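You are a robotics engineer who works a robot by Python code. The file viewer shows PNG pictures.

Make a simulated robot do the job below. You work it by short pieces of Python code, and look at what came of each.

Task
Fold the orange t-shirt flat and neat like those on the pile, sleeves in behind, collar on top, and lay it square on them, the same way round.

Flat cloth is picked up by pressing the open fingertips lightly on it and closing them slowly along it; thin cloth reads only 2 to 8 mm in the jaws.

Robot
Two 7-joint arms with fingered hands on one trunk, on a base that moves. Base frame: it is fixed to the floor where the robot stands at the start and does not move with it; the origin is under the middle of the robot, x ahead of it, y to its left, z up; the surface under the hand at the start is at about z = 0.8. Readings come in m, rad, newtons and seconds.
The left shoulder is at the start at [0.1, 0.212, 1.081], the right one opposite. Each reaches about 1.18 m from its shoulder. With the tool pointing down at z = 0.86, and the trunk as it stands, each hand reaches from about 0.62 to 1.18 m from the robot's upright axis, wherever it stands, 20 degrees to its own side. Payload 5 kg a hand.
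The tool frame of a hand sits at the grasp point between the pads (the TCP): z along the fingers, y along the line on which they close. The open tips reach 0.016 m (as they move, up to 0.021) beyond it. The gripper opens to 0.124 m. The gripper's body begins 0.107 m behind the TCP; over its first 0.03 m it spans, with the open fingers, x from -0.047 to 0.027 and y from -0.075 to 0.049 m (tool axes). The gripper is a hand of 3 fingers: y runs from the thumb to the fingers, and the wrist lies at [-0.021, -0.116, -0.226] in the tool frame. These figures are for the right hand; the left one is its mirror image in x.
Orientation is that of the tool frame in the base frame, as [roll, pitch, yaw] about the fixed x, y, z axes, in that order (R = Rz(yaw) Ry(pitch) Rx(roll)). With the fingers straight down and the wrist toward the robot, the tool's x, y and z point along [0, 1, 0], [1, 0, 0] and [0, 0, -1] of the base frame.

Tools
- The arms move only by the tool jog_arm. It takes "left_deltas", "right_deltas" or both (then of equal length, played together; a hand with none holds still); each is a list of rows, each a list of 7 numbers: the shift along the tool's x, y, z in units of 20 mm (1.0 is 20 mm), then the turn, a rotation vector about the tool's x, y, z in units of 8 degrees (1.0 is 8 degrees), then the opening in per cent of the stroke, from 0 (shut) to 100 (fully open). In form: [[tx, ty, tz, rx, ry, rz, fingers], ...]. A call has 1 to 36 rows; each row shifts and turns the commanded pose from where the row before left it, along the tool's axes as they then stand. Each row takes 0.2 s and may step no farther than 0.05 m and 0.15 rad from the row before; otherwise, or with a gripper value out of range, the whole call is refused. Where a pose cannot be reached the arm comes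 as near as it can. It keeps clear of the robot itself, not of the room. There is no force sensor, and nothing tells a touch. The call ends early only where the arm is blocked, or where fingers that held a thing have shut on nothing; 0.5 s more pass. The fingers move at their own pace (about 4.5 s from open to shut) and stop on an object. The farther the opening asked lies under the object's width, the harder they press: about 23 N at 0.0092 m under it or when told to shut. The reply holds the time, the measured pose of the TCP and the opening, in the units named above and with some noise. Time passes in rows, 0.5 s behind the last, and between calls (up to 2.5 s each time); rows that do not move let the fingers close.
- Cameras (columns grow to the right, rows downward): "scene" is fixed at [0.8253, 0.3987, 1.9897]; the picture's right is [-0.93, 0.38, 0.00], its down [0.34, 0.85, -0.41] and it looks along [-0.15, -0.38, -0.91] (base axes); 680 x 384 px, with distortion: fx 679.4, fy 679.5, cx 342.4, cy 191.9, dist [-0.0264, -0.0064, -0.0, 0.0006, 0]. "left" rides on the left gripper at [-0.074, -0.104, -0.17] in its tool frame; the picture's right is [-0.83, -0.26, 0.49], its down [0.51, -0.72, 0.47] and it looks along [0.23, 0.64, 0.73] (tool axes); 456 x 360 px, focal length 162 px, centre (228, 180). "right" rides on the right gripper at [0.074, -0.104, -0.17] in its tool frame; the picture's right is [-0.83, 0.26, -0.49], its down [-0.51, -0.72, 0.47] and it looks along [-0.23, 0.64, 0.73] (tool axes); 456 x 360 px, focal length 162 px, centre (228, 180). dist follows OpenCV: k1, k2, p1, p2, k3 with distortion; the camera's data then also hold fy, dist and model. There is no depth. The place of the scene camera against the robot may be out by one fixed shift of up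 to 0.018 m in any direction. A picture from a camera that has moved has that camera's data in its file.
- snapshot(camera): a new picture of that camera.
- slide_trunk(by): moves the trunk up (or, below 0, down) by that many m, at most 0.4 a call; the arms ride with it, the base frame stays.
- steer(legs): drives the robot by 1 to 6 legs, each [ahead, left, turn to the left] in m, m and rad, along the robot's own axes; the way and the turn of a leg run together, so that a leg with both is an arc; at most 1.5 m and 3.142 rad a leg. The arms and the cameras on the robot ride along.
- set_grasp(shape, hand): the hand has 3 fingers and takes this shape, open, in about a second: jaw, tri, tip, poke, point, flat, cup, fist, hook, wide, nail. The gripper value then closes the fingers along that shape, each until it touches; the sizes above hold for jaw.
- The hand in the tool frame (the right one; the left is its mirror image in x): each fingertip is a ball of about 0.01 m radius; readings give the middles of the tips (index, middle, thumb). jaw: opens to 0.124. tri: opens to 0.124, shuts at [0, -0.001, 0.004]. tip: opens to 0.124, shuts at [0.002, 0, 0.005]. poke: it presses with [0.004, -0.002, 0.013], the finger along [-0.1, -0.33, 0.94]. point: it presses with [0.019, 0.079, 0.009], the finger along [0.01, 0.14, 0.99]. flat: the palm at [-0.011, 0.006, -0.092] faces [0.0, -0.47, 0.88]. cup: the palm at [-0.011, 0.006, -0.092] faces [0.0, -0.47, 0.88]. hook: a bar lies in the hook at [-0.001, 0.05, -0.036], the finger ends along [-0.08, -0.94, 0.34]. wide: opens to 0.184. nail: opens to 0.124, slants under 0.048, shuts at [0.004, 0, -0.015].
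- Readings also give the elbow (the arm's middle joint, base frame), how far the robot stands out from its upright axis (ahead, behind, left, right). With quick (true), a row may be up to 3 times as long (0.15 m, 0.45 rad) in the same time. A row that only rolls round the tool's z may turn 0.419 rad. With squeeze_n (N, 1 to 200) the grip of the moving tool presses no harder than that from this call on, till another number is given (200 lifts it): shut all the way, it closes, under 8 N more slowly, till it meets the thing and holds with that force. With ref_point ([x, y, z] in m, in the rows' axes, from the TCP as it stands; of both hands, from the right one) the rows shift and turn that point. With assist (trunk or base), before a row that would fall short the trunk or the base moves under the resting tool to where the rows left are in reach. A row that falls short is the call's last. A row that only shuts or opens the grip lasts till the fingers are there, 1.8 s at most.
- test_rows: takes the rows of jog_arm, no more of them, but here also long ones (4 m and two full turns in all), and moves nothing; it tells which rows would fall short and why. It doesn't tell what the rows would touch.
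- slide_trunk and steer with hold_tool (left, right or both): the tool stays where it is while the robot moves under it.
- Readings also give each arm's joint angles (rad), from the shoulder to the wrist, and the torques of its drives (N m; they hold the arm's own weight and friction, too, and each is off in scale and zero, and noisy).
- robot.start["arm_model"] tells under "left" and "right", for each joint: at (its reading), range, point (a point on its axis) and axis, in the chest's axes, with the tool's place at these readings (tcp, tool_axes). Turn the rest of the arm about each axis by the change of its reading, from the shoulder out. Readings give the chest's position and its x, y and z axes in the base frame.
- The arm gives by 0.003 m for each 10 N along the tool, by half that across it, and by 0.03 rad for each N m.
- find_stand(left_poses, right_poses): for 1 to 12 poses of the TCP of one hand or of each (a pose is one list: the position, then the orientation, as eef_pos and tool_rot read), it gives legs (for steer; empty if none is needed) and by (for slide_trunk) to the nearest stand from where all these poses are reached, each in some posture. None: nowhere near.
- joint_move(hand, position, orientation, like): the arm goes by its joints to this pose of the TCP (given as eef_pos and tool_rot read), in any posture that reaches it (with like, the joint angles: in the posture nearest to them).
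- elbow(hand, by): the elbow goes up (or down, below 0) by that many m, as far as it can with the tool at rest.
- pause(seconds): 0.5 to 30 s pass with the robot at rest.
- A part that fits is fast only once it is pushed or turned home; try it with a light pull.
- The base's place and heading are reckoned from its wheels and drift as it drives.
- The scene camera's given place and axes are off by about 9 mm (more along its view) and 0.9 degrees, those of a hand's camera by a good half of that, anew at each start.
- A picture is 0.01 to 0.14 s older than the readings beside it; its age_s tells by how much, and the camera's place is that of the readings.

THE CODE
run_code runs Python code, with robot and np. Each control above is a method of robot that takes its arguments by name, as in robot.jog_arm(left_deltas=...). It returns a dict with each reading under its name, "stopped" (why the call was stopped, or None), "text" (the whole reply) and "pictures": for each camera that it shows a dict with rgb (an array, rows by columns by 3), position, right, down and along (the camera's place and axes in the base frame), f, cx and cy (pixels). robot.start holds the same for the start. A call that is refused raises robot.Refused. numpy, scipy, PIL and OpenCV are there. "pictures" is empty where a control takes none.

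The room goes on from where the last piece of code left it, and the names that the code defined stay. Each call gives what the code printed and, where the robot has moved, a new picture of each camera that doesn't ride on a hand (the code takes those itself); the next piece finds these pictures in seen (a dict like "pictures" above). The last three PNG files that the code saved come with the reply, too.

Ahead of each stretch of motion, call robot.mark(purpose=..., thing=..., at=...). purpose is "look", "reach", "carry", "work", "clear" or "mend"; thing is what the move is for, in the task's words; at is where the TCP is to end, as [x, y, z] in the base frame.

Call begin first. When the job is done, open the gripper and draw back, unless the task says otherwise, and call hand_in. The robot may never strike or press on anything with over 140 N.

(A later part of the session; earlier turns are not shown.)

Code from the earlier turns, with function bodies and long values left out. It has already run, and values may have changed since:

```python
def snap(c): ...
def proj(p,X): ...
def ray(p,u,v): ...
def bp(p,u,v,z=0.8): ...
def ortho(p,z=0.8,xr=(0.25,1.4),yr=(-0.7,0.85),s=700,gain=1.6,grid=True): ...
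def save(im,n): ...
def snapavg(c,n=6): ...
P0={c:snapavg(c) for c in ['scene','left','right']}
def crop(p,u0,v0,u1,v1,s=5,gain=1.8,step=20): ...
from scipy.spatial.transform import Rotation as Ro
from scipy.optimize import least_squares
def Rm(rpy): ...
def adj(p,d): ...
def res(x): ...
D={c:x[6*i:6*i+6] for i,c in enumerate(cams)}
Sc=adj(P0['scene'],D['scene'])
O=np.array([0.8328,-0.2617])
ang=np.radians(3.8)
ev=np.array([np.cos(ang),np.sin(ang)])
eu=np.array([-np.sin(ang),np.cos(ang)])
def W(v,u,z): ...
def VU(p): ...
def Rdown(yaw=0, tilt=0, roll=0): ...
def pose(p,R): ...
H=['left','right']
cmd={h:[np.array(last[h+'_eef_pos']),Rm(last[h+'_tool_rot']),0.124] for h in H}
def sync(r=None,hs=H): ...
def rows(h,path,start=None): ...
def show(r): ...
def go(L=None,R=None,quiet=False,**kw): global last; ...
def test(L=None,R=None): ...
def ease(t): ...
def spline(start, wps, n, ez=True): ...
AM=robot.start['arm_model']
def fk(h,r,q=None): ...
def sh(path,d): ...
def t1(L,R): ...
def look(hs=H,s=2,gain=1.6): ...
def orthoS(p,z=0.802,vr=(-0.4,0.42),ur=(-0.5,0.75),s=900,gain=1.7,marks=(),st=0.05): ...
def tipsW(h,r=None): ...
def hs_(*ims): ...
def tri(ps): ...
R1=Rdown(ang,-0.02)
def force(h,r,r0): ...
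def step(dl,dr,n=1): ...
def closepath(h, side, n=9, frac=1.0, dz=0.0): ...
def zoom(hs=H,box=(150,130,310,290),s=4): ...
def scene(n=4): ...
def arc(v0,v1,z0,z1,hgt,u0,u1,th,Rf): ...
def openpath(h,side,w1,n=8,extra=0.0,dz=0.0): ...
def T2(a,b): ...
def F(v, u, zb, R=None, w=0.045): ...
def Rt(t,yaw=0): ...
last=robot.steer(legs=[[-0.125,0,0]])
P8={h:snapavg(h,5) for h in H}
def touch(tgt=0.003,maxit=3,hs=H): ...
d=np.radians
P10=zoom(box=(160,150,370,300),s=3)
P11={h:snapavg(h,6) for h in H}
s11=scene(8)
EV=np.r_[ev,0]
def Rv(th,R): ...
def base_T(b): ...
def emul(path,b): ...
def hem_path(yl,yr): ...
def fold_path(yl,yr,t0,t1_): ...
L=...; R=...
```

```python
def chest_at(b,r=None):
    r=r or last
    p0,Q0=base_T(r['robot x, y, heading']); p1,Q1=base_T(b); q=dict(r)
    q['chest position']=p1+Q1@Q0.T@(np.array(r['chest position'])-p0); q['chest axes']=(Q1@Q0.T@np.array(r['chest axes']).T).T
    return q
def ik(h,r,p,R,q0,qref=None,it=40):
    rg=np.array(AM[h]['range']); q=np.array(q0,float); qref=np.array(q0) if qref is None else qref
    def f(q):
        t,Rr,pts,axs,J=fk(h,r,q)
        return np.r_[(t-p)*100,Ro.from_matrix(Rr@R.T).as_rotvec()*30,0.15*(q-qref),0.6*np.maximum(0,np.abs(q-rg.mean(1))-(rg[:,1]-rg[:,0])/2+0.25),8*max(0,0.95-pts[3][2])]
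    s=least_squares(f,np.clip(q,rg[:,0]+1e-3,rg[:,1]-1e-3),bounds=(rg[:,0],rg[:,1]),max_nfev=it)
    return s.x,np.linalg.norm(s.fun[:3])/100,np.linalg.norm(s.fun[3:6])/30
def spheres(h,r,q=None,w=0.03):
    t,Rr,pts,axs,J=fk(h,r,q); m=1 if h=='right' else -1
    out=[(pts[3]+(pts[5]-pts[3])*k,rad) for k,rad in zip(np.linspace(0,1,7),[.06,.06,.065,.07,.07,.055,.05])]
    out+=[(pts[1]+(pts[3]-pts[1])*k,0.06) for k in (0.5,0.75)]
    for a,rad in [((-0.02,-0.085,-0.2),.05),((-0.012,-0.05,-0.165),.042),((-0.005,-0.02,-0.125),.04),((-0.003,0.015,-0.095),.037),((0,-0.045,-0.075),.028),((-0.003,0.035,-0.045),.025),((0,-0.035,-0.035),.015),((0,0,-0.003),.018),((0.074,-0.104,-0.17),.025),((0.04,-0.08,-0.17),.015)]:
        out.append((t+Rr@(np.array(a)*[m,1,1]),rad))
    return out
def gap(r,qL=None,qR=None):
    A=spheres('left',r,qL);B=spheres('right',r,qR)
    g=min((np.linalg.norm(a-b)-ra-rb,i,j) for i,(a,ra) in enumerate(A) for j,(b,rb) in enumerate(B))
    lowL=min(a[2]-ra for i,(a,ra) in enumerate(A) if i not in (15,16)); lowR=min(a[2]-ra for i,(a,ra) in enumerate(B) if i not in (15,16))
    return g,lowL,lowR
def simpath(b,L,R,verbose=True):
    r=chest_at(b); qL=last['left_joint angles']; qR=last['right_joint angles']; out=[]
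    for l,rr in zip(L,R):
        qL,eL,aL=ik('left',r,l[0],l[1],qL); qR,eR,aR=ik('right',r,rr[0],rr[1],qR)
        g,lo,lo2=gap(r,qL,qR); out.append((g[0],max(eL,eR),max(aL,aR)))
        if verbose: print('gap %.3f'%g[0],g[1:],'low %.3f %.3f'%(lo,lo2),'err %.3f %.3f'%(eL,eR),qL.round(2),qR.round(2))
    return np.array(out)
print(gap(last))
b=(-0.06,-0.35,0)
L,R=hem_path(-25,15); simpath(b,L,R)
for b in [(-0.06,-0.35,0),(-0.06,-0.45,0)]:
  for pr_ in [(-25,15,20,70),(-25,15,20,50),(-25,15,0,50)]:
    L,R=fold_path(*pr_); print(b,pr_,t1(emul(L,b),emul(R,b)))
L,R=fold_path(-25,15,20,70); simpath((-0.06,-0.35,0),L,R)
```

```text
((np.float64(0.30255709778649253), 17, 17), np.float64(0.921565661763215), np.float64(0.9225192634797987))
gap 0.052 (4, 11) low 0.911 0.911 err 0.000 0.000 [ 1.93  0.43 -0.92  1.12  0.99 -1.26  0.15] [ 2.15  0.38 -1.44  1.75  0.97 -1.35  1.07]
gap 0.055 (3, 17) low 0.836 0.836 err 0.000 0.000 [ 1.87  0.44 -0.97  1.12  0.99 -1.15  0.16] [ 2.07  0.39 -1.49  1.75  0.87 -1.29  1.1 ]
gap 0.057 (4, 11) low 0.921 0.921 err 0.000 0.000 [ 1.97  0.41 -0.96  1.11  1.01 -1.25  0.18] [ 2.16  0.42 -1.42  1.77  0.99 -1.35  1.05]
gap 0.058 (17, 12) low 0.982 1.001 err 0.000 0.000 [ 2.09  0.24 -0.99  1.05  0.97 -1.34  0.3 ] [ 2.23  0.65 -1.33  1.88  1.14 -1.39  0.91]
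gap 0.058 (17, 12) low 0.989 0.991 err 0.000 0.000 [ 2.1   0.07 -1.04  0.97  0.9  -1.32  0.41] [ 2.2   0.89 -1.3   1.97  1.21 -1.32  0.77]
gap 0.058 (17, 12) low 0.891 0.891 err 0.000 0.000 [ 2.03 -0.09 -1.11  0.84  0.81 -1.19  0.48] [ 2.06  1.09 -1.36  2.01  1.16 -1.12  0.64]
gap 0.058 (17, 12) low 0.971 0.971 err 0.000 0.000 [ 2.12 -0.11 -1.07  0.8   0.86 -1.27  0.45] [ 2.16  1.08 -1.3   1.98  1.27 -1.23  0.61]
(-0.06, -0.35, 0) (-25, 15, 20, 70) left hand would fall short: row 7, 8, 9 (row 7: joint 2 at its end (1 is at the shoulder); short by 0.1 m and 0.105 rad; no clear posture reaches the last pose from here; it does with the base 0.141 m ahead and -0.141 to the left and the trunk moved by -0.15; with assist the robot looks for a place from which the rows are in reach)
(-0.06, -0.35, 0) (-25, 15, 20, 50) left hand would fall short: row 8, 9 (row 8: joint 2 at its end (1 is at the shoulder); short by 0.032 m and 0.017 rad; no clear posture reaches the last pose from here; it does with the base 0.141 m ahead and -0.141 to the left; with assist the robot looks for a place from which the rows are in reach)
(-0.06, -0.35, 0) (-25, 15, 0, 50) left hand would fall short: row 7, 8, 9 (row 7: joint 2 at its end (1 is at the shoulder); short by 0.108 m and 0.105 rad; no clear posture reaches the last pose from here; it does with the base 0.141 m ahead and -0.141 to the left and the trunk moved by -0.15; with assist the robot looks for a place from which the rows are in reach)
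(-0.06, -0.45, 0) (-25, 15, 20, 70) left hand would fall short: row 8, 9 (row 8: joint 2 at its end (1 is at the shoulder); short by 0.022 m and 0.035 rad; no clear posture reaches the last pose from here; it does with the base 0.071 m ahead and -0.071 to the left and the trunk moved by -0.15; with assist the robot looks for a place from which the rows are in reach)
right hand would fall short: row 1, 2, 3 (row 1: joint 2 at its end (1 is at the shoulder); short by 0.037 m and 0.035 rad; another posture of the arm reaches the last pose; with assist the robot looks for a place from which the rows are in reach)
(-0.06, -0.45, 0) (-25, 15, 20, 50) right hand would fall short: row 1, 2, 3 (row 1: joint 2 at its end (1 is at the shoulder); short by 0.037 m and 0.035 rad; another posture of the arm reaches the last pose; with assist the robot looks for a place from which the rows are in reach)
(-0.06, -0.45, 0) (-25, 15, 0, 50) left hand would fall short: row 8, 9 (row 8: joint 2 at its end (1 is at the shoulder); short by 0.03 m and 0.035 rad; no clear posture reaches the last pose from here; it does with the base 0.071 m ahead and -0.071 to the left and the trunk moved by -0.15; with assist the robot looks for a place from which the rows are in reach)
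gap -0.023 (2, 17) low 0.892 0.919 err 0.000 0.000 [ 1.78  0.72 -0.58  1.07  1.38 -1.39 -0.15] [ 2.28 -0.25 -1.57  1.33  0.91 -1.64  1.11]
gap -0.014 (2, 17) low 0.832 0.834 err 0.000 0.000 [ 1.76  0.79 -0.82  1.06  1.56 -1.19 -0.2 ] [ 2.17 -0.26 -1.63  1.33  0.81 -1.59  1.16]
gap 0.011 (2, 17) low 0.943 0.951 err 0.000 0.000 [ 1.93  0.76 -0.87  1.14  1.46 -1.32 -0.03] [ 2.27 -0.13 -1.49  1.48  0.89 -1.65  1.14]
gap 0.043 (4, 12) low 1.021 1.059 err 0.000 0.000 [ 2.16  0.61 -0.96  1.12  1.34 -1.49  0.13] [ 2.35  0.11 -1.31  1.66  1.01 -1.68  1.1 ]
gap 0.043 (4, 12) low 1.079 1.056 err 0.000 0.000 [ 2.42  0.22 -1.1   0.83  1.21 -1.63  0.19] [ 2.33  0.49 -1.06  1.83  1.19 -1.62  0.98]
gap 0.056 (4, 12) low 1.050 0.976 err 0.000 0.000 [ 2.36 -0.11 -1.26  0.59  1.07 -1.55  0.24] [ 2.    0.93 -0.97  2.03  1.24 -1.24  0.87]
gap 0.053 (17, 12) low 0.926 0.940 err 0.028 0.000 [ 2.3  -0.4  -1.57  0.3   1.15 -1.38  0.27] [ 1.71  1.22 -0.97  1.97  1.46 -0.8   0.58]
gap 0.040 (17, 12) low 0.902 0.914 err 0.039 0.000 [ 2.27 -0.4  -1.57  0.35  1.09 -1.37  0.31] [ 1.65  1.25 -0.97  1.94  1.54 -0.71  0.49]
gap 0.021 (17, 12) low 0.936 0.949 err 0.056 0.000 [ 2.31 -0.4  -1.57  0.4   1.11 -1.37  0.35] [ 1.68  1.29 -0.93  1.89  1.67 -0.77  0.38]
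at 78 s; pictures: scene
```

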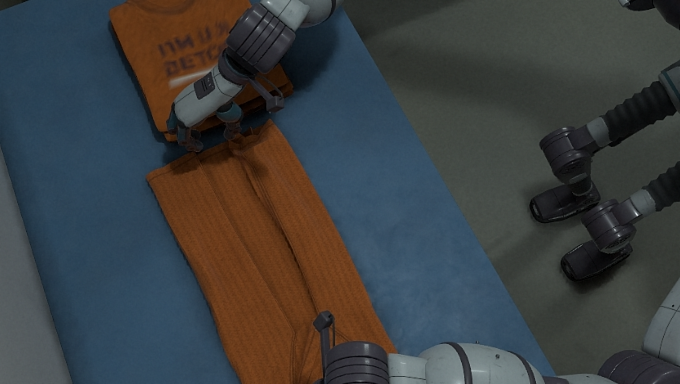

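```python
for uv in [(336,261),(352,359)]:
    print([bp(P0['right'],*uv,z).round(2) for z in (0.72,0.76,0.8)])
save(crop(P11['right'],0,0,456,360,s=2,gain=2.0,step=40),'a.png')
save(crop(P8['right'],0,0,456,360,s=2,gain=2.0,step=40),'b.png')
save(crop(s11,0,0,680,384,s=2,gain=2.4,step=40),'c.png')
print([bp(s11,*uv,0).round(2) for uv in [(370,0),(520,0),(679,0),(679,100)]])
print([bp(P0['right'],*uv,0.8).round(3) for uv in [(314,220),(330,330)]])
```

```text
[array([ 0.98, -1.02,  0.72]), array([ 0.95, -0.95,  0.76]), array([ 0.92, -0.88,  0.8 ])]
[array([ 0.61, -1.02,  0.72]), array([ 0.6 , -0.96,  0.76]), array([ 0.6 , -0.89,  0.8 ])]
[array([ 0.13, -1.08,  0.  ]), array([-0.38, -0.87,  0.  ]), array([-0.93, -0.66,  0.  ]), array([-0.69, -0.29,  0.  ])]
[array([ 1.075, -0.751,  0.8  ]), array([ 0.654, -0.789,  0.8  ])]
at 78 s; pictures: a.png, b.png, c.png
```

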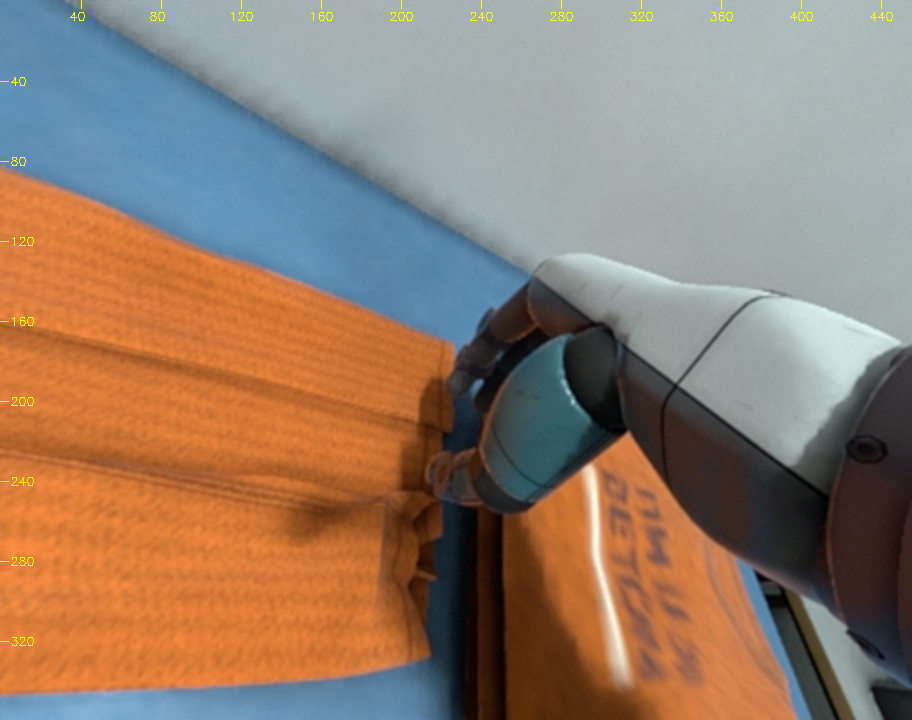

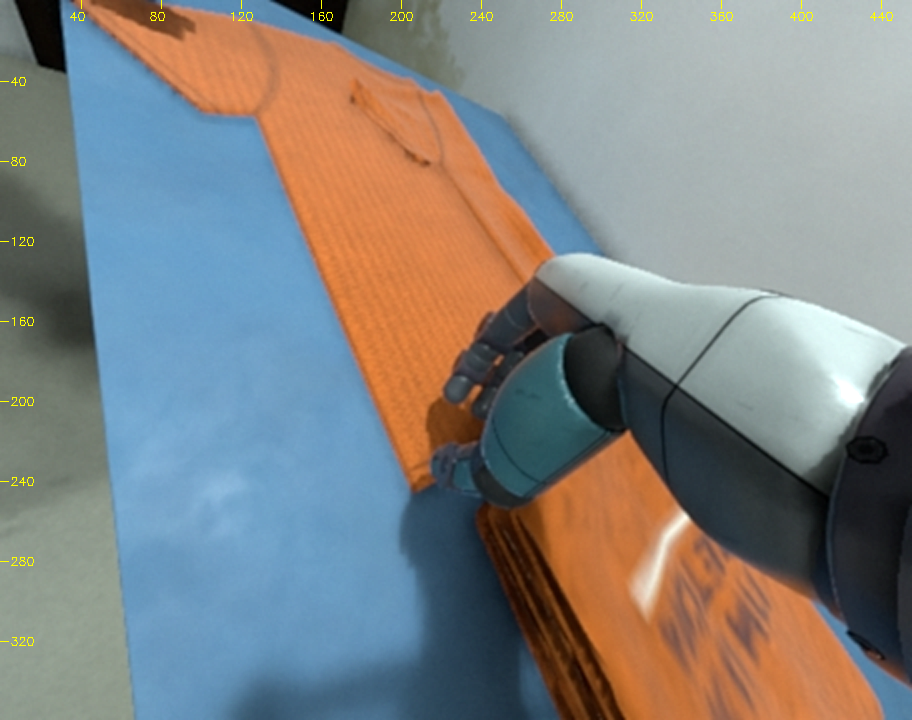

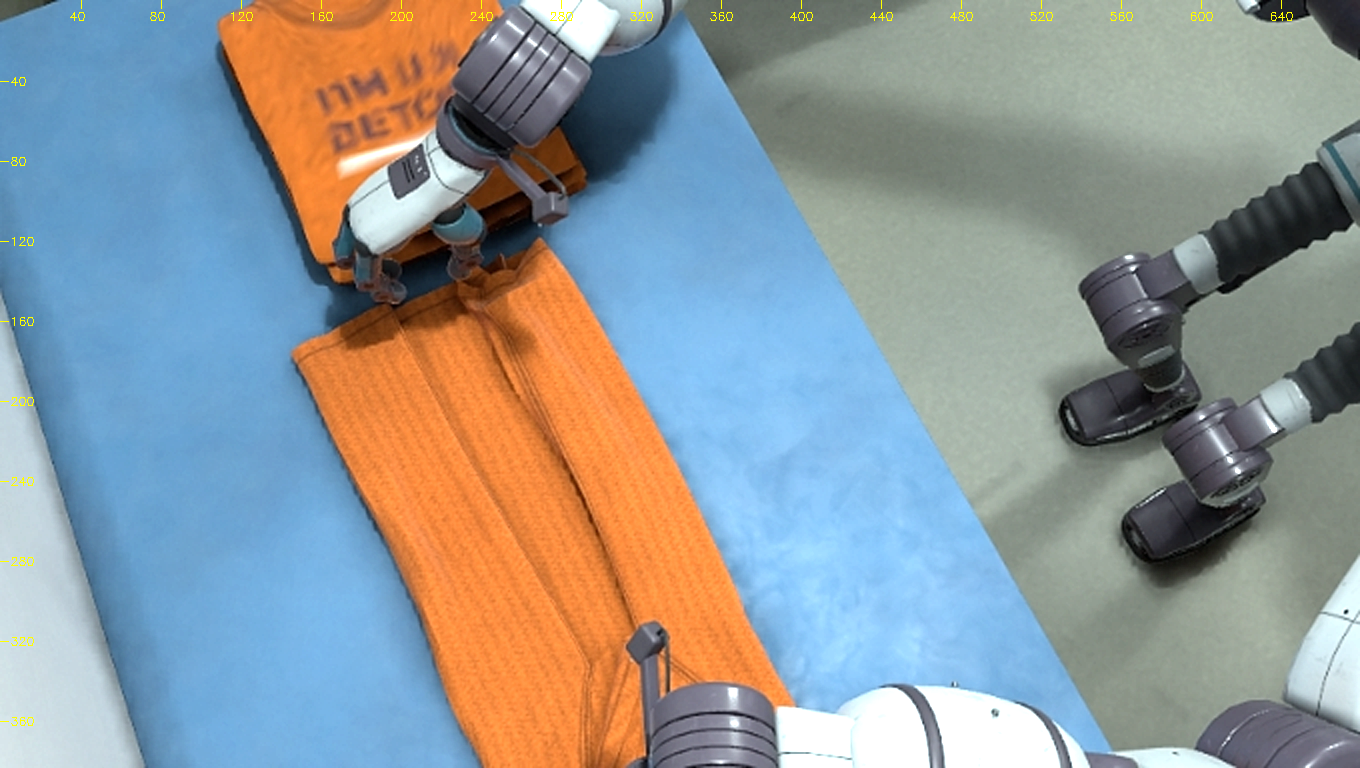

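```python
pr=P11['right']
for n,a_,b_ in [('junction',(243.5,146.5),(205,260)),('ridge',(241,153),(192,251)),('hem arch',(252,144),(208.5,276)),('hem arch2',(257,146),(204,292)),('lower pleat',(249.5,126.5),(218,289)),('lower corner',(238,133),(220.5,268)),('foldcorner',(269,118),(215,328)),('crease',(228.5,140),(219,250))]:
    print(n,T2((s11,a_),(pr,b_)))
```

```text
junction (array([-0.0476,  0.0292,  0.8213]), array([2.4, 3.2]))
ridge (array([-0.0393,  0.0498,  0.8301]), array([0.1, 0.2]))
hem arch (array([-0.0655,  0.0127,  0.795 ]), array([4.5, 5.9]))
hem arch2 (array([-0.0826, -0.0333,  0.6864]), array([3.1, 3.5]))
lower pleat (array([-0.0775, -0.0063,  0.8133]), array([0., 0.]))
lower corner (array([-0.051 , -0.0029,  0.8164]), array([0.9, 1.1]))
foldcorner (array([-0.1221, -0.0182,  0.7944]), array([0.1, 0.2]))
crease (array([-0.028 ,  0.0072,  0.8235]), array([1. , 1.2]))
at 78 s; pictures: none, as the robot has not moved
```

```python
b=(-0.065,-0.32,0)
dl=np.array([b[0]+0.1235,b[1]-0.0016,0])
simpath(b,[(cmd['left'][0]+dl,cmd['left'][1],0)],[(cmd['right'][0],cmd['right'][1],0)])
robot.mark(purpose='reach',thing='orange t-shirt, both corners of the hem',at=list(map(float,W(0.13,0.04,0.82))))
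last=robot.steer(legs=[[float(dl[0]),float(dl[1]),0]],hold_tool='right'); print(last['text']); sync(); print(gap(last))
```

```text
gap 0.063 (17, 11) low 0.921 0.921 err 0.000 0.000 [ 1.92  0.59 -0.92  1.21  0.83 -1.34  0.51] [ 2.19  0.27 -1.45  1.44  0.9  -1.48  1.27]
time: 85.0
left_eef_pos: [0.944, -0.0302, 0.9009]
left_tool_rot: [3.121, -0.002, 1.64]
left_grip_width: 0.0393
left_shape: jaw
left_fingertips: [[-0.0091, 0.0297, 0.0055], [0.0158, 0.0306, 0.0053], [0.0004, -0.031, 0.0029]]
left_joint angles: [1.923, 0.597, -0.916, 1.223, 0.826, -1.349, 0.513]
left_joint torques: [48.48, 4.21, 14.16, 8.82, 0.18, 1.63, 0.19]
left_elbow: [0.434, 0.141, 0.982]
right_eef_pos: [0.8312, -0.2245, 0.9009]
right_tool_rot: [3.119, 0.004, 1.462]
right_grip_width: 0.0406
right_shape: jaw
right_fingertips: [[0.009, 0.0301, 0.0049], [-0.0149, 0.0303, 0.0046], [0.0006, -0.0309, 0.0042]]
right_joint angles: [2.199, 0.276, -1.457, 1.447, 0.906, -1.482, 1.274]
right_joint torques: [40.34, 0.27, 17.21, -0.27, -1.0, 0.36, 0.08]
right_elbow: [0.506, -0.6229, 1.077]
trunk travel left (down, up): [-0.266, 0.297]
robot x, y, heading: [-0.0671, -0.3196, 0.005]
stands out: [1.09, 0.3, 0.55, 0.39]
chest position: [0.0185, -0.3175, 1.09]
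chest axes: [[0.8031, 0.0032, -0.5958], [-0.0042, 1.0, -0.0003], [0.5958, 0.0027, 0.8031]]
((np.float64(0.062388599199117774), 17, 11), np.float64(0.9221468765660076), np.float64(0.922713988253342))
at 85 s; pictures: scene
```

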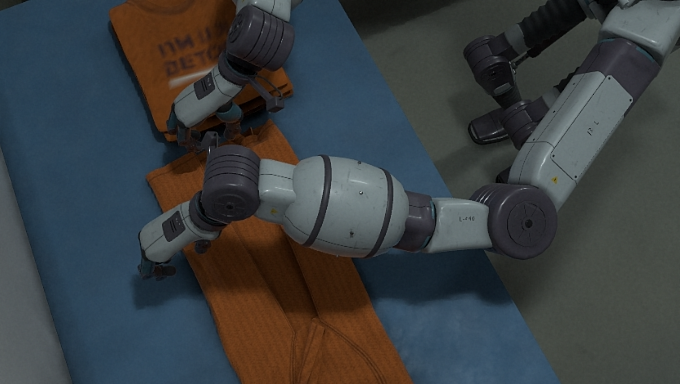

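```python
P12={h:snapavg(h,5) for h in H}; s12=scene(6)
kw=dict(z=0.806,vr=(-0.2,0.2),ur=(-0.08,0.2),s=1500,gain=2.0)
save(hs_(orthoS(P12['left'],**kw),orthoS(P12['right'],**kw),orthoS(s11,**kw)),'a.png')
save(hs_(orthoS(P11['right'],**kw),orthoS(P12['right'],**kw)),'b.png')
```

```text
at 85 s; pictures: a.png, b.png
```

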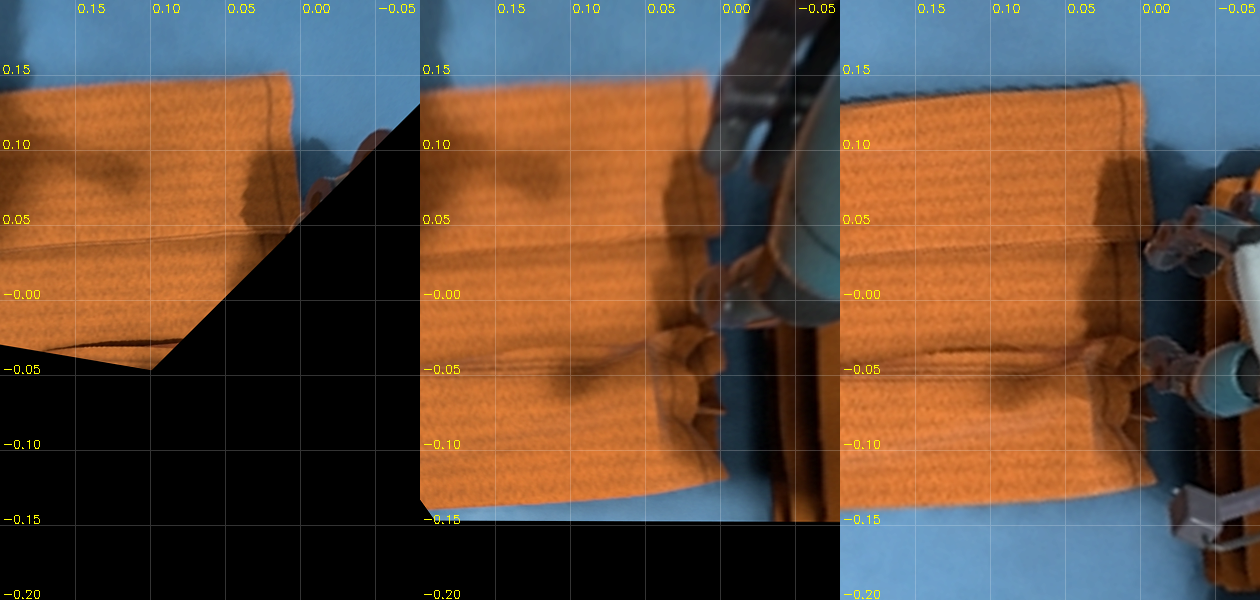

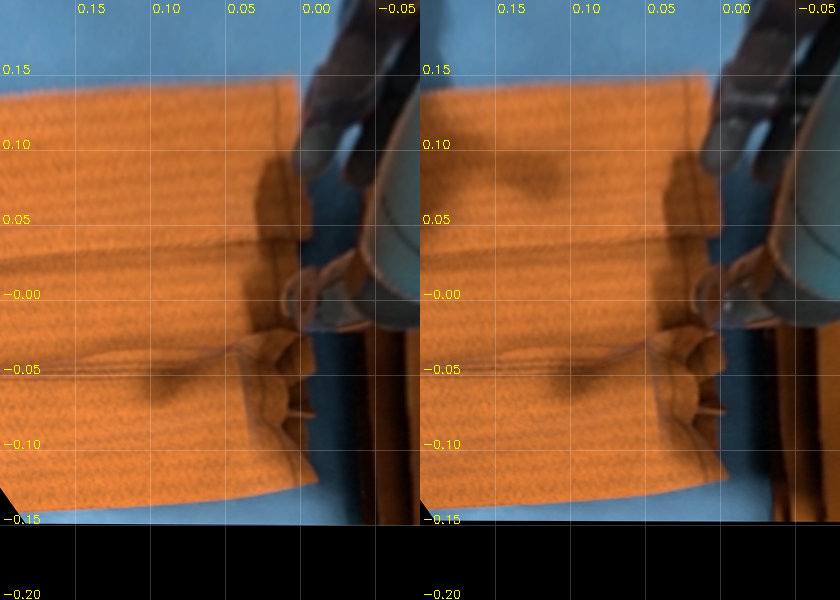

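```python
def shift_frame(dv,du):
    global O
    s=dv*ev+du*eu; O=O+s; D['scene']=D['scene']+np.r_[s,0,0,0,0]
shift_frame(0.002,0.007)
RLh=Rt(0.06,d(-25)); RRh=Rt(-0.10,d(15))
L=spline(cmd['left'],[(W(0.135,0.10,0.89),Rt(0.03,d(-18)),0.03),(W(0.134,0.036,0.852),RLh,0.03)],12)
R=spline(cmd['right'],[(W(-0.085,0.04,0.89),Rt(-0.08,d(10)),0.03),(W(-0.114,0.04,0.852),RRh,0.03)],12)
print(t1(L,R)); print(simpath(last['robot x, y, heading'],L[::3]+L[-1:],R[::3]+R[-1:],False))
r=go(L,R); print(gap(last)); P13={h:snapavg(h,5) for h in H}
a=orthoS(P13['left'],z=0.808,vr=(0.0,0.22),ur=(-0.08,0.18),s=2400,marks=tipsW('left'))
b=orthoS(P13['right'],z=0.806,vr=(-0.22,0.0),ur=(-0.08,0.18),s=2400,marks=tipsW('right'))
save(hs_(a,b),'a.png')
save(hs_(*[crop(P13[h],150,150,310,310,s=4,gain=1.9) for h in H]),'z.png')
```

```text
every row is in reach
[[0.0593 0.     0.    ]
 [0.0514 0.     0.    ]
 [0.0598 0.     0.    ]
 [0.0647 0.     0.    ]
 [0.0587 0.     0.    ]]
t 87.8 stopped None
left [ 0.9657 -0.2104  0.851 ] err [ 0.0488 -0.6187 -1.    ] rot [-0.0004  0.0018 -0.0033] w 0.0307 vu [0.134  0.0354]
right [ 0.7178 -0.2228  0.8518] err [-0.1314 -0.574  -0.2   ] rot [ 0.0064 -0.0004  0.0039] w 0.0329 vu [-0.1142  0.0394]
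((np.float64(0.05727744402060556), 4, 12), np.float64(0.8697107069189572), np.float64(0.8746064034355169))
at 88 s; pictures: scene, a.png, z.png
```

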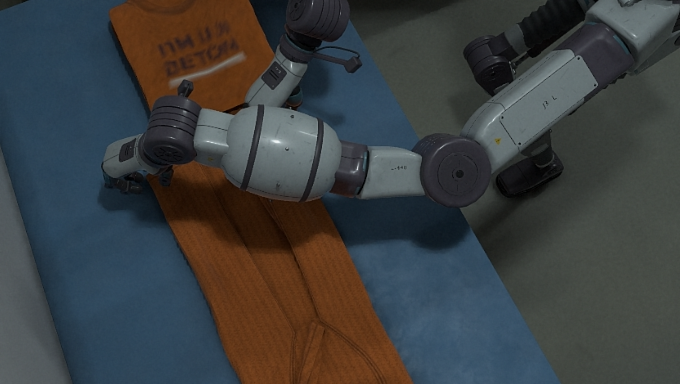

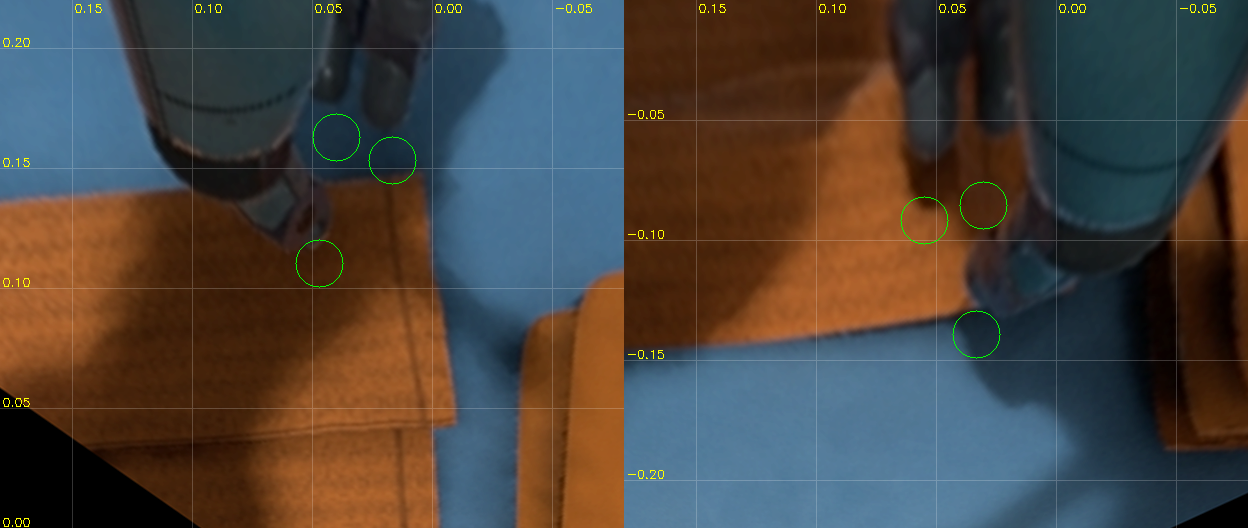

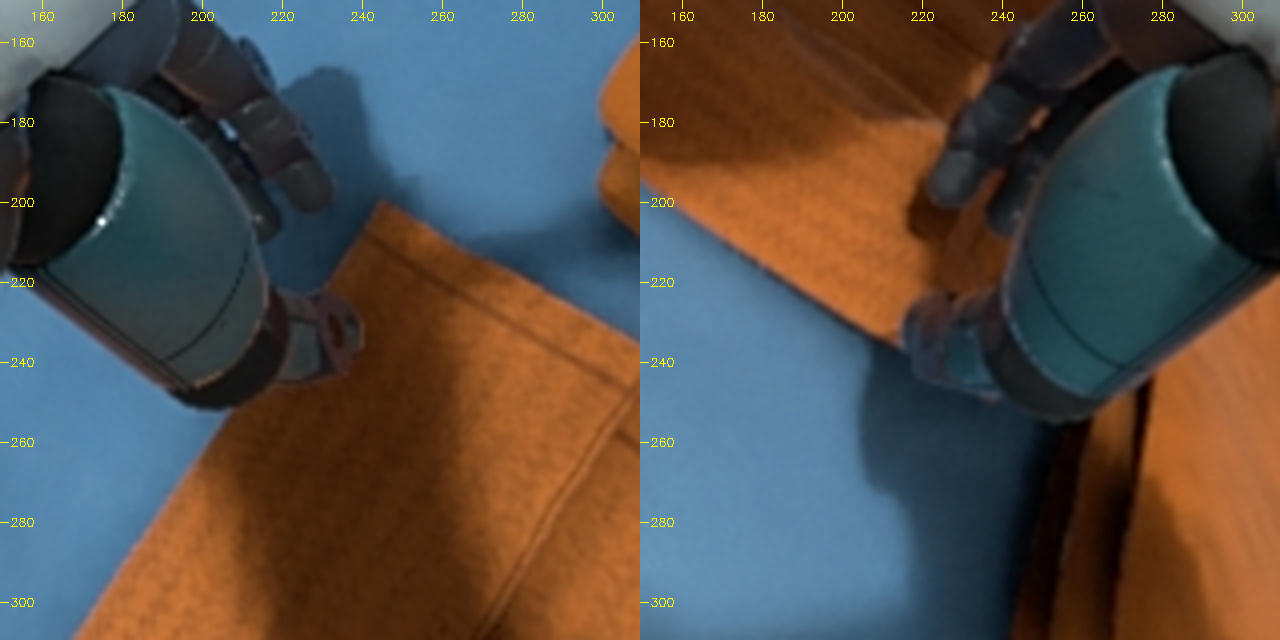

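```python
r0=last
L=spline(cmd['left'],[(W(0.130,0.035,0.832),RLh,0.03),(W(0.130,0.035,0.818),RLh,0.03)],6)
R=spline(cmd['right'],[(W(-0.114,0.04,0.83),RRh,0.03),(W(-0.114,0.04,0.8135),RRh,0.03)],6)
r=go(L,R); touch(0.0028)
r=go(closepath('left',-1,n=7,frac=0.9,dz=-0.001),closepath('right',1,n=7,frac=0.9,dz=-0.001))
for h in H: print(r[h+'_fingertips'])
P14=zoom(box=(160,140,310,290),s=4)
```

```text
t 89.4 stopped None
left [ 0.9618 -0.2123  0.8204] err [ 0.0737 -1.2558  2.4   ] rot [-0.0044  0.0018 -0.0033] w 0.0307 vu [0.13   0.0337]
right [ 0.7176 -0.2226  0.8158] err [-0.3314 -0.374   2.3   ] rot [0.0064 0.0016 0.0041] w 0.033 vu [-0.1144  0.0396]
t 92.4 stopped None
left [ 0.9494 -0.2066  0.8192] err [ 0.2601 -0.4377  2.2   ] rot [-0.0044 -0.0002 -0.0032] w 0.0085 vu [0.118  0.0403]
right [ 0.7311 -0.2177  0.813 ] err [0.3889 0.1754 0.5   ] rot [-0.0046  0.0019  0.0011] w 0.0053 vu [-0.1006  0.0436]
[[-0.0089, 0.0127, 0.0044], [0.0147, 0.0112, 0.0031], [-0.002, -0.0066, 0.0005]]
[[0.0092, 0.0119, 0.0048], [-0.0156, 0.0079, 0.0021], [0.0008, -0.0051, 0.0013]]
at 92 s; pictures: scene, z.png
```

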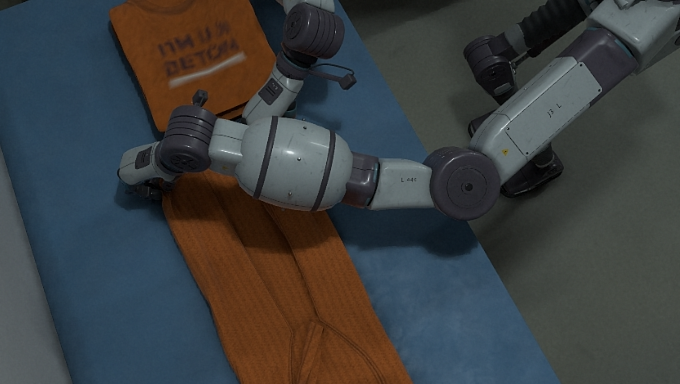

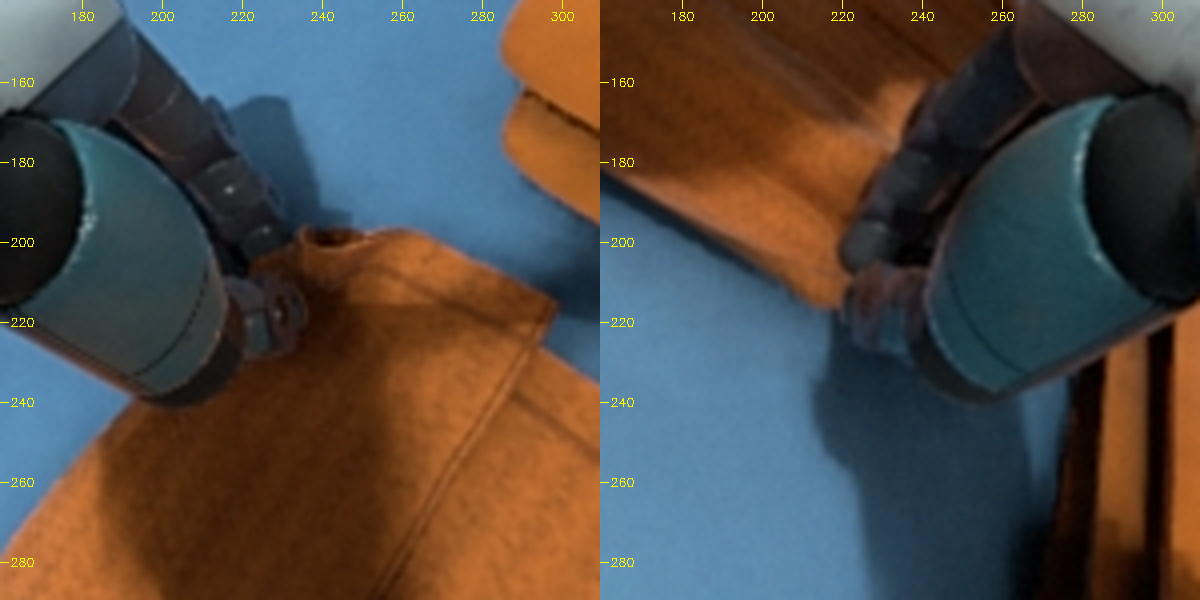

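```python
RLh2=Rt(0.0,d(-25)); RRh2=Rt(-0.02,d(15))
L=spline(cmd['left'],[(W(0.119,0.04,0.86),RLh,0),(W(0.112,0.03,0.935),RLh2,0)],9)
R=spline(cmd['right'],[(W(-0.103,0.043,0.856),RRh,0),(W(-0.118,0.033,0.931),RRh2,0)],9)
print(t1(L,R))
robot.mark(purpose='carry',thing='orange t-shirt, hem half onto the pile',at=list(map(float,W(0.068,-0.32,0.875))))
r=go(L,R); print(gap(last)); P14=look()
```

```text
every row is in reach
t 95.5 stopped None
left [ 0.9441 -0.2181  0.934 ] err [ 0.0028 -0.8739 -1.    ] rot [ 0.0036  0.002  -0.0052] w 0.006 vu [0.1119 0.0291]
right [ 0.7145 -0.2301  0.9311] err [ 0.0959 -0.6243  0.1   ] rot [ 0.0014 -0.      0.0019] w 0.0053 vu [-0.1179  0.0324]
((np.float64(0.053133407921465405), 4, 11), np.float64(0.9409984785463965), np.float64(0.9508590698930787))
at 96 s; pictures: scene, left.png, right.png
```

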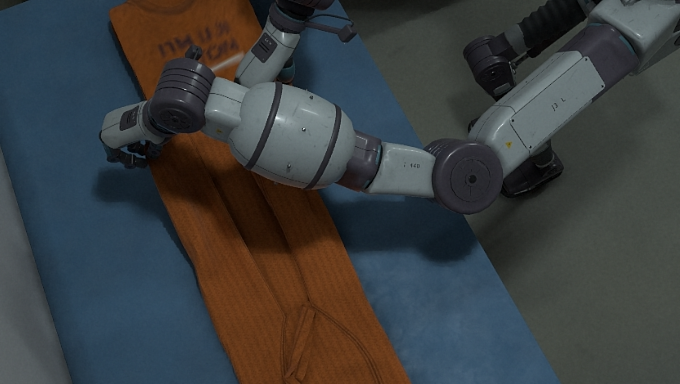

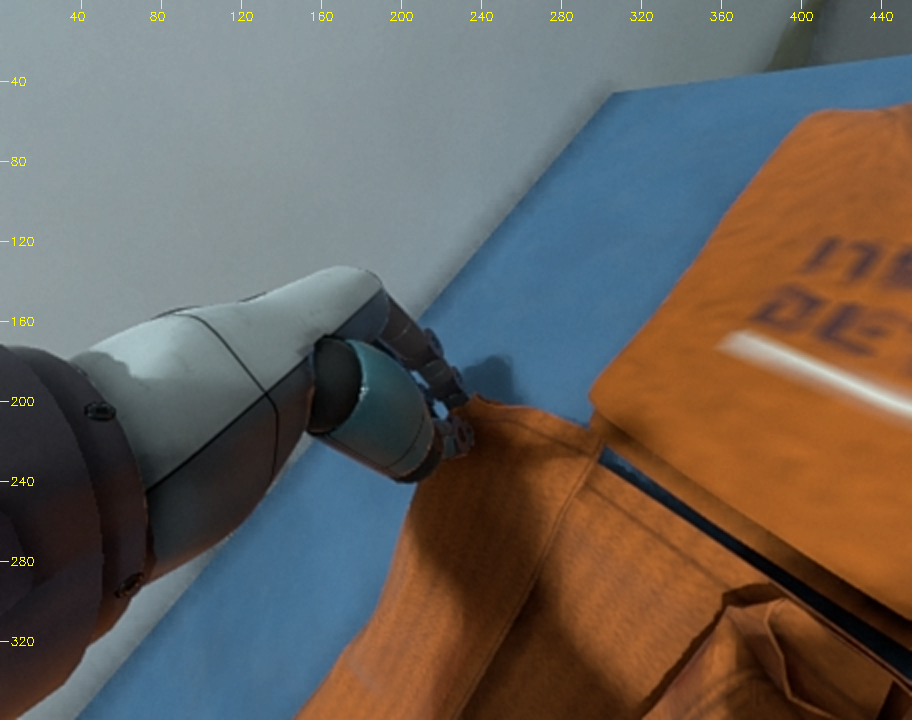

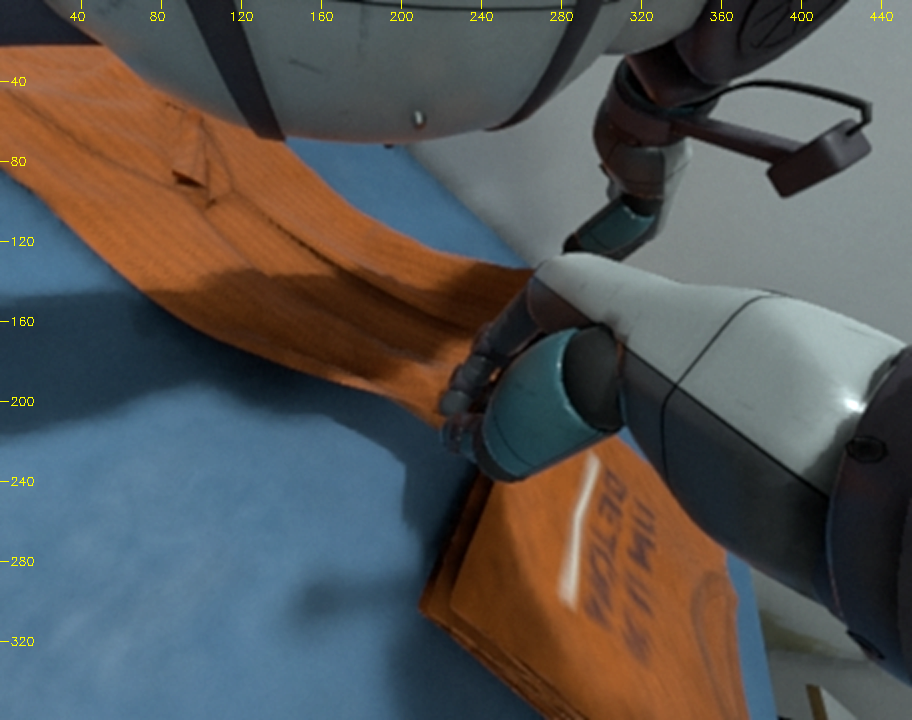

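```python
def both(pts,n,RL,RR,half=0.116):
    L=spline(cmd['left'],[(W(vc+half+0.002,u-0.002,z+0.004),RL,0) for vc,u,z in pts],n)
    R=spline(cmd['right'],[(W(vc-half,u+0.001,z),RR,0) for vc,u,z in pts],n)
    return L,R
L,R=both([(-0.04,-0.03,0.985),(-0.065,-0.12,1.03),(-0.06,-0.21,1.035)],16,RLh2,RRh2)
print(t1(L,R)); print(simpath(last['robot x, y, heading'],L[3::4],R[3::4],False))
r=go(L,R); print(gap(last)); P15=look()
save(orthoS(scene(),z=0.806,vr=(-0.3,0.2),ur=(-0.45,0.55),s=1300,gain=2.0),'c.png')
```

```text
every row is in reach
[[0.0588 0.     0.    ]
 [0.0646 0.     0.    ]
 [0.0643 0.     0.    ]
 [0.0642 0.     0.    ]]
t 100.2 stopped None
left [ 0.9069 -0.4638  1.0375] err [ 0.6458 -1.5271 -1.5   ] rot [-0.0016  0.     -0.0042] w 0.006 vu [ 0.0585 -0.2136]
right [ 0.6733 -0.4751  1.0349] err [ 0.7301 -0.3124 -0.1   ] rot [0.0014 0.002  0.002 ] w 0.0053 vu [-0.1753 -0.2094]
((np.float64(0.06263328555886039), 17, 12), np.float64(1.021238349388348), np.float64(1.0365287402204824))
at 100 s; pictures: scene, left.png, right.png, c.png
```

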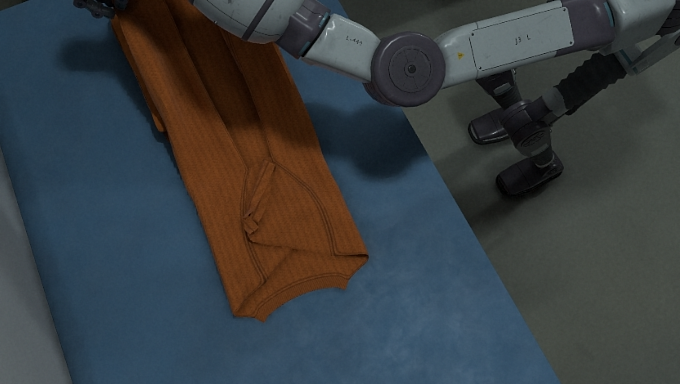

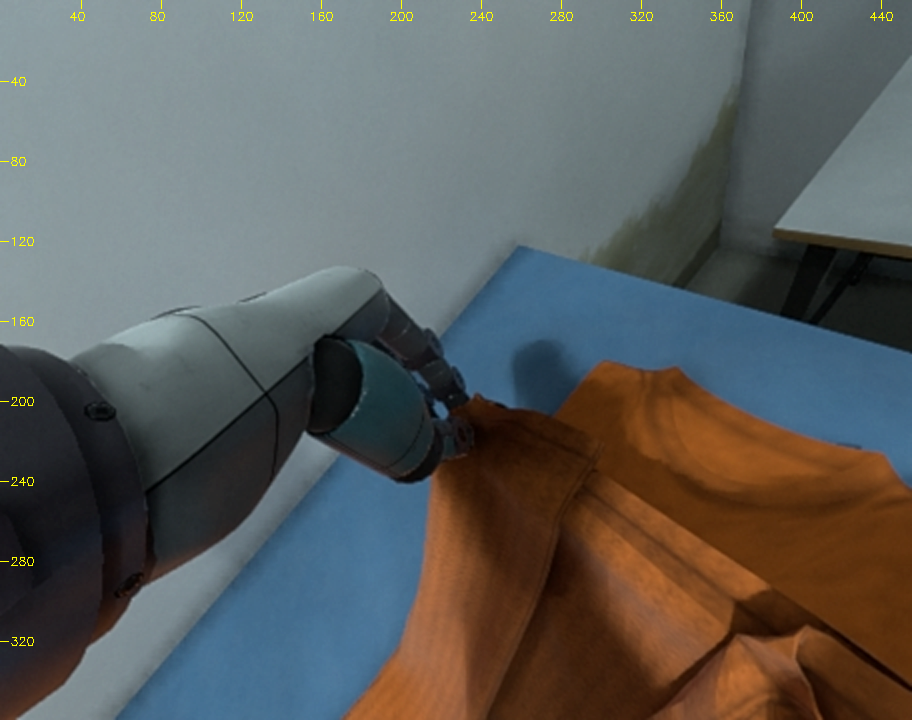

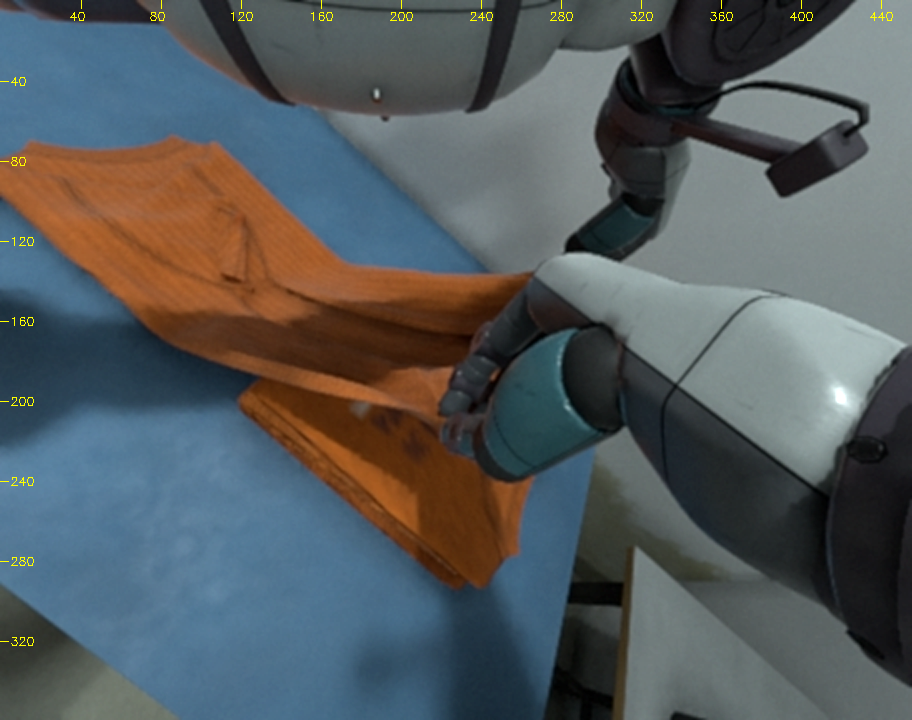

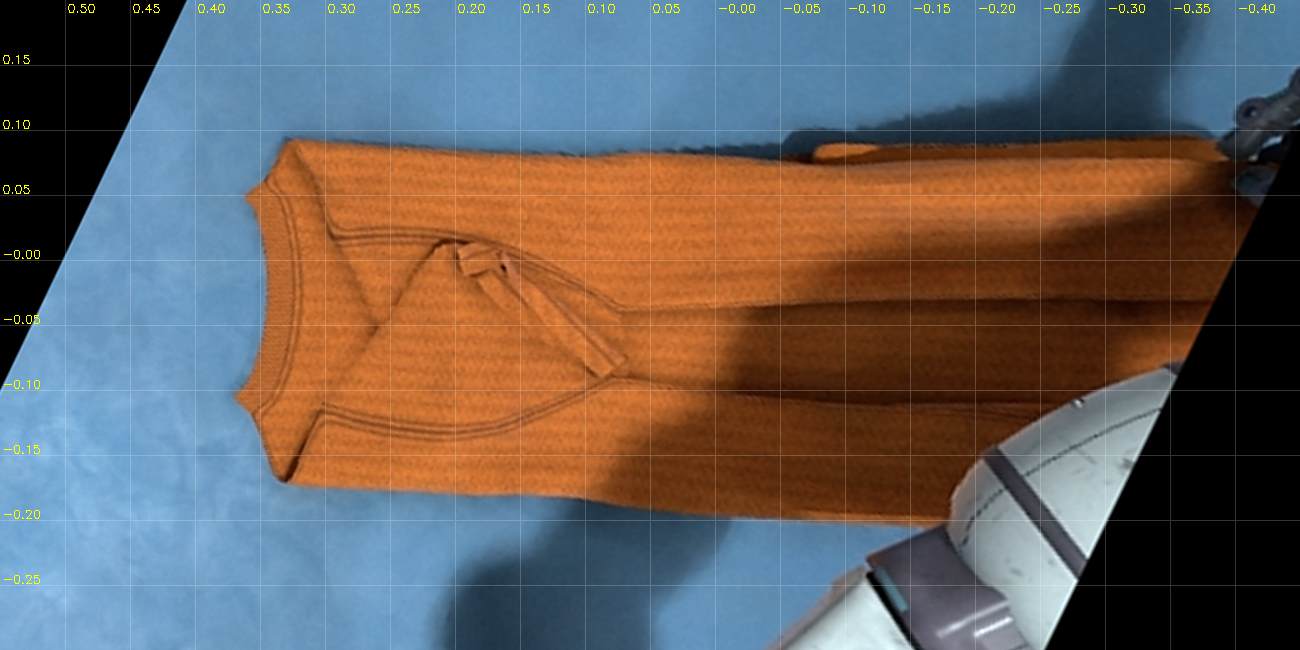

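```python
for z in (0.845,0.855):
    kw=dict(z=z,vr=(-0.22,0.14),ur=(-0.45,0.0),s=1000,gain=1.9)
    im=hs_(orthoS(P14['left'],**kw),orthoS(P14['right'],**kw),orthoS(scene(),**kw) if False else orthoS(s12,**kw))
    im2=hs_(orthoS(P15['left'],**kw),orthoS(P15['right'],**kw),orthoS(P12['right'],**kw))
    save(np.vstack([im,im2]),f'a{z}.png')
```

```text
at 100 s; pictures: a0.845.png, a0.855.png
```

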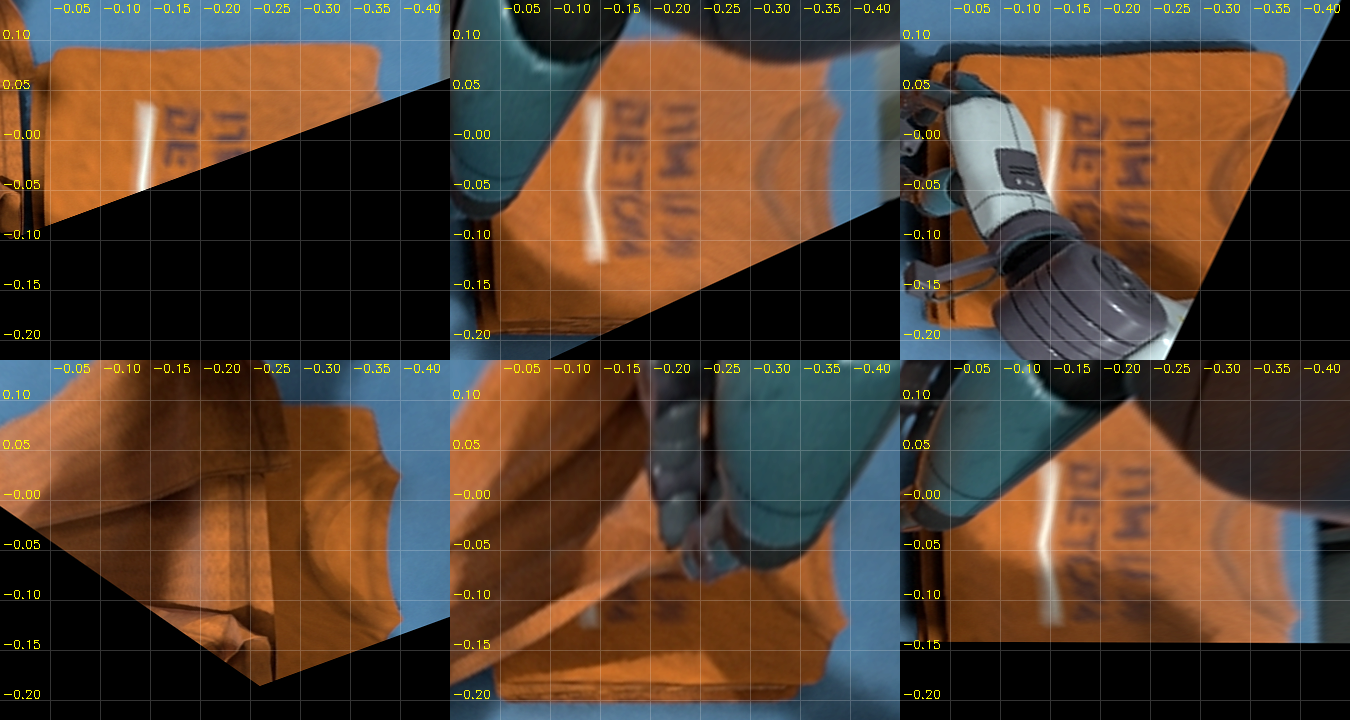

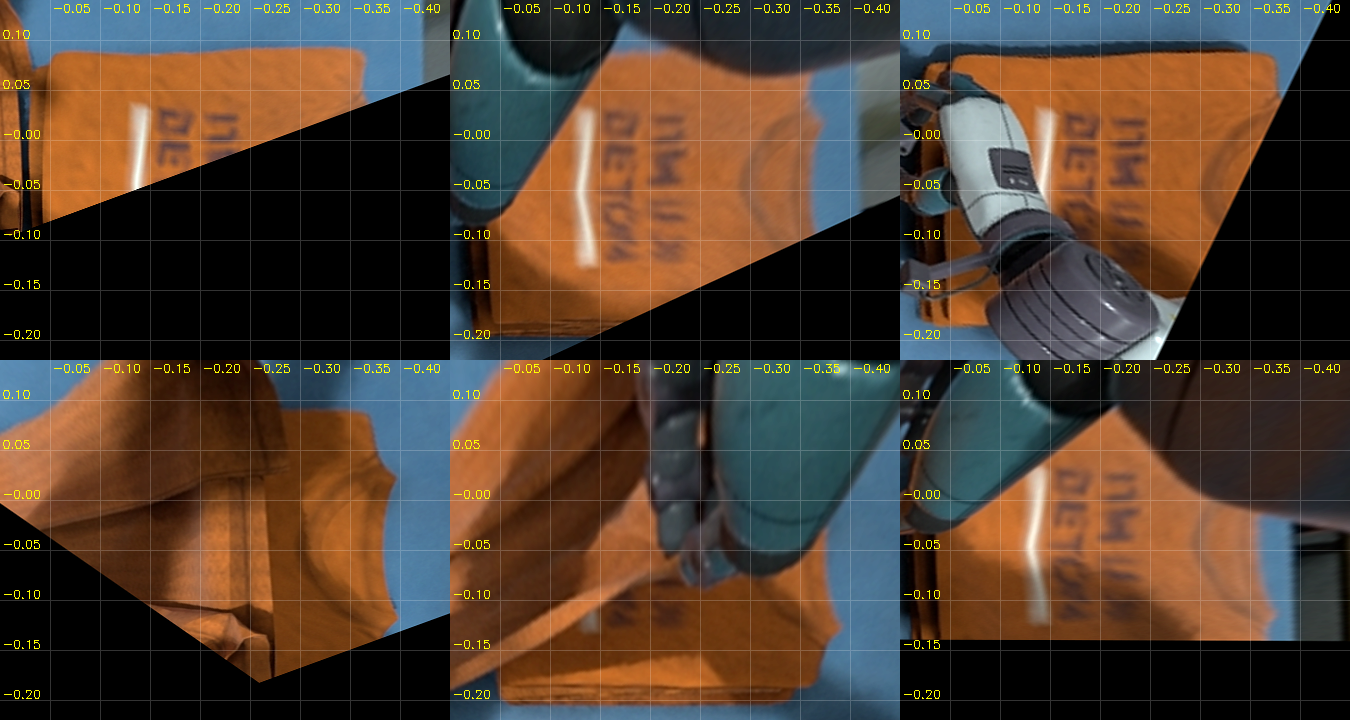

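```python
L,R=both([(-0.052,-0.268,0.968),(-0.046,-0.305,0.905),(-0.045,-0.319,0.877)],14,RLh2,RRh2,half=0.118)
print(t1(L,R)); print(simpath(last['robot x, y, heading'],L[3::5],R[3::5],False))
r=go(L,R); print(gap(last)); P16=look()
save(orthoS(scene(),z=0.855,vr=(-0.3,0.2),ur=(-0.45,0.45),s=1400,gain=2.0),'c.png')
```

```text
every row is in reach
[[0.0662 0.     0.    ]
 [0.0674 0.     0.    ]
 [0.0673 0.     0.    ]]
t 103.9 stopped None
left [ 0.9311 -0.5713  0.8809] err [ 0.6593 -1.3934 -0.1   ] rot [-0.0016  0.002  -0.0042] w 0.0056 vu [ 0.0756 -0.3224]
right [ 0.6929 -0.5834  0.8768] err [ 0.1349 -0.7136 -0.2   ] rot [ 0.0014 -0.      0.0019] w 0.0053 vu [-0.1629 -0.3187]
((np.float64(0.06865474168462718), 17, 12), np.float64(0.9021116694854564), np.float64(0.8970040444585229))
at 104 s; pictures: scene, left.png, right.png, c.png
```

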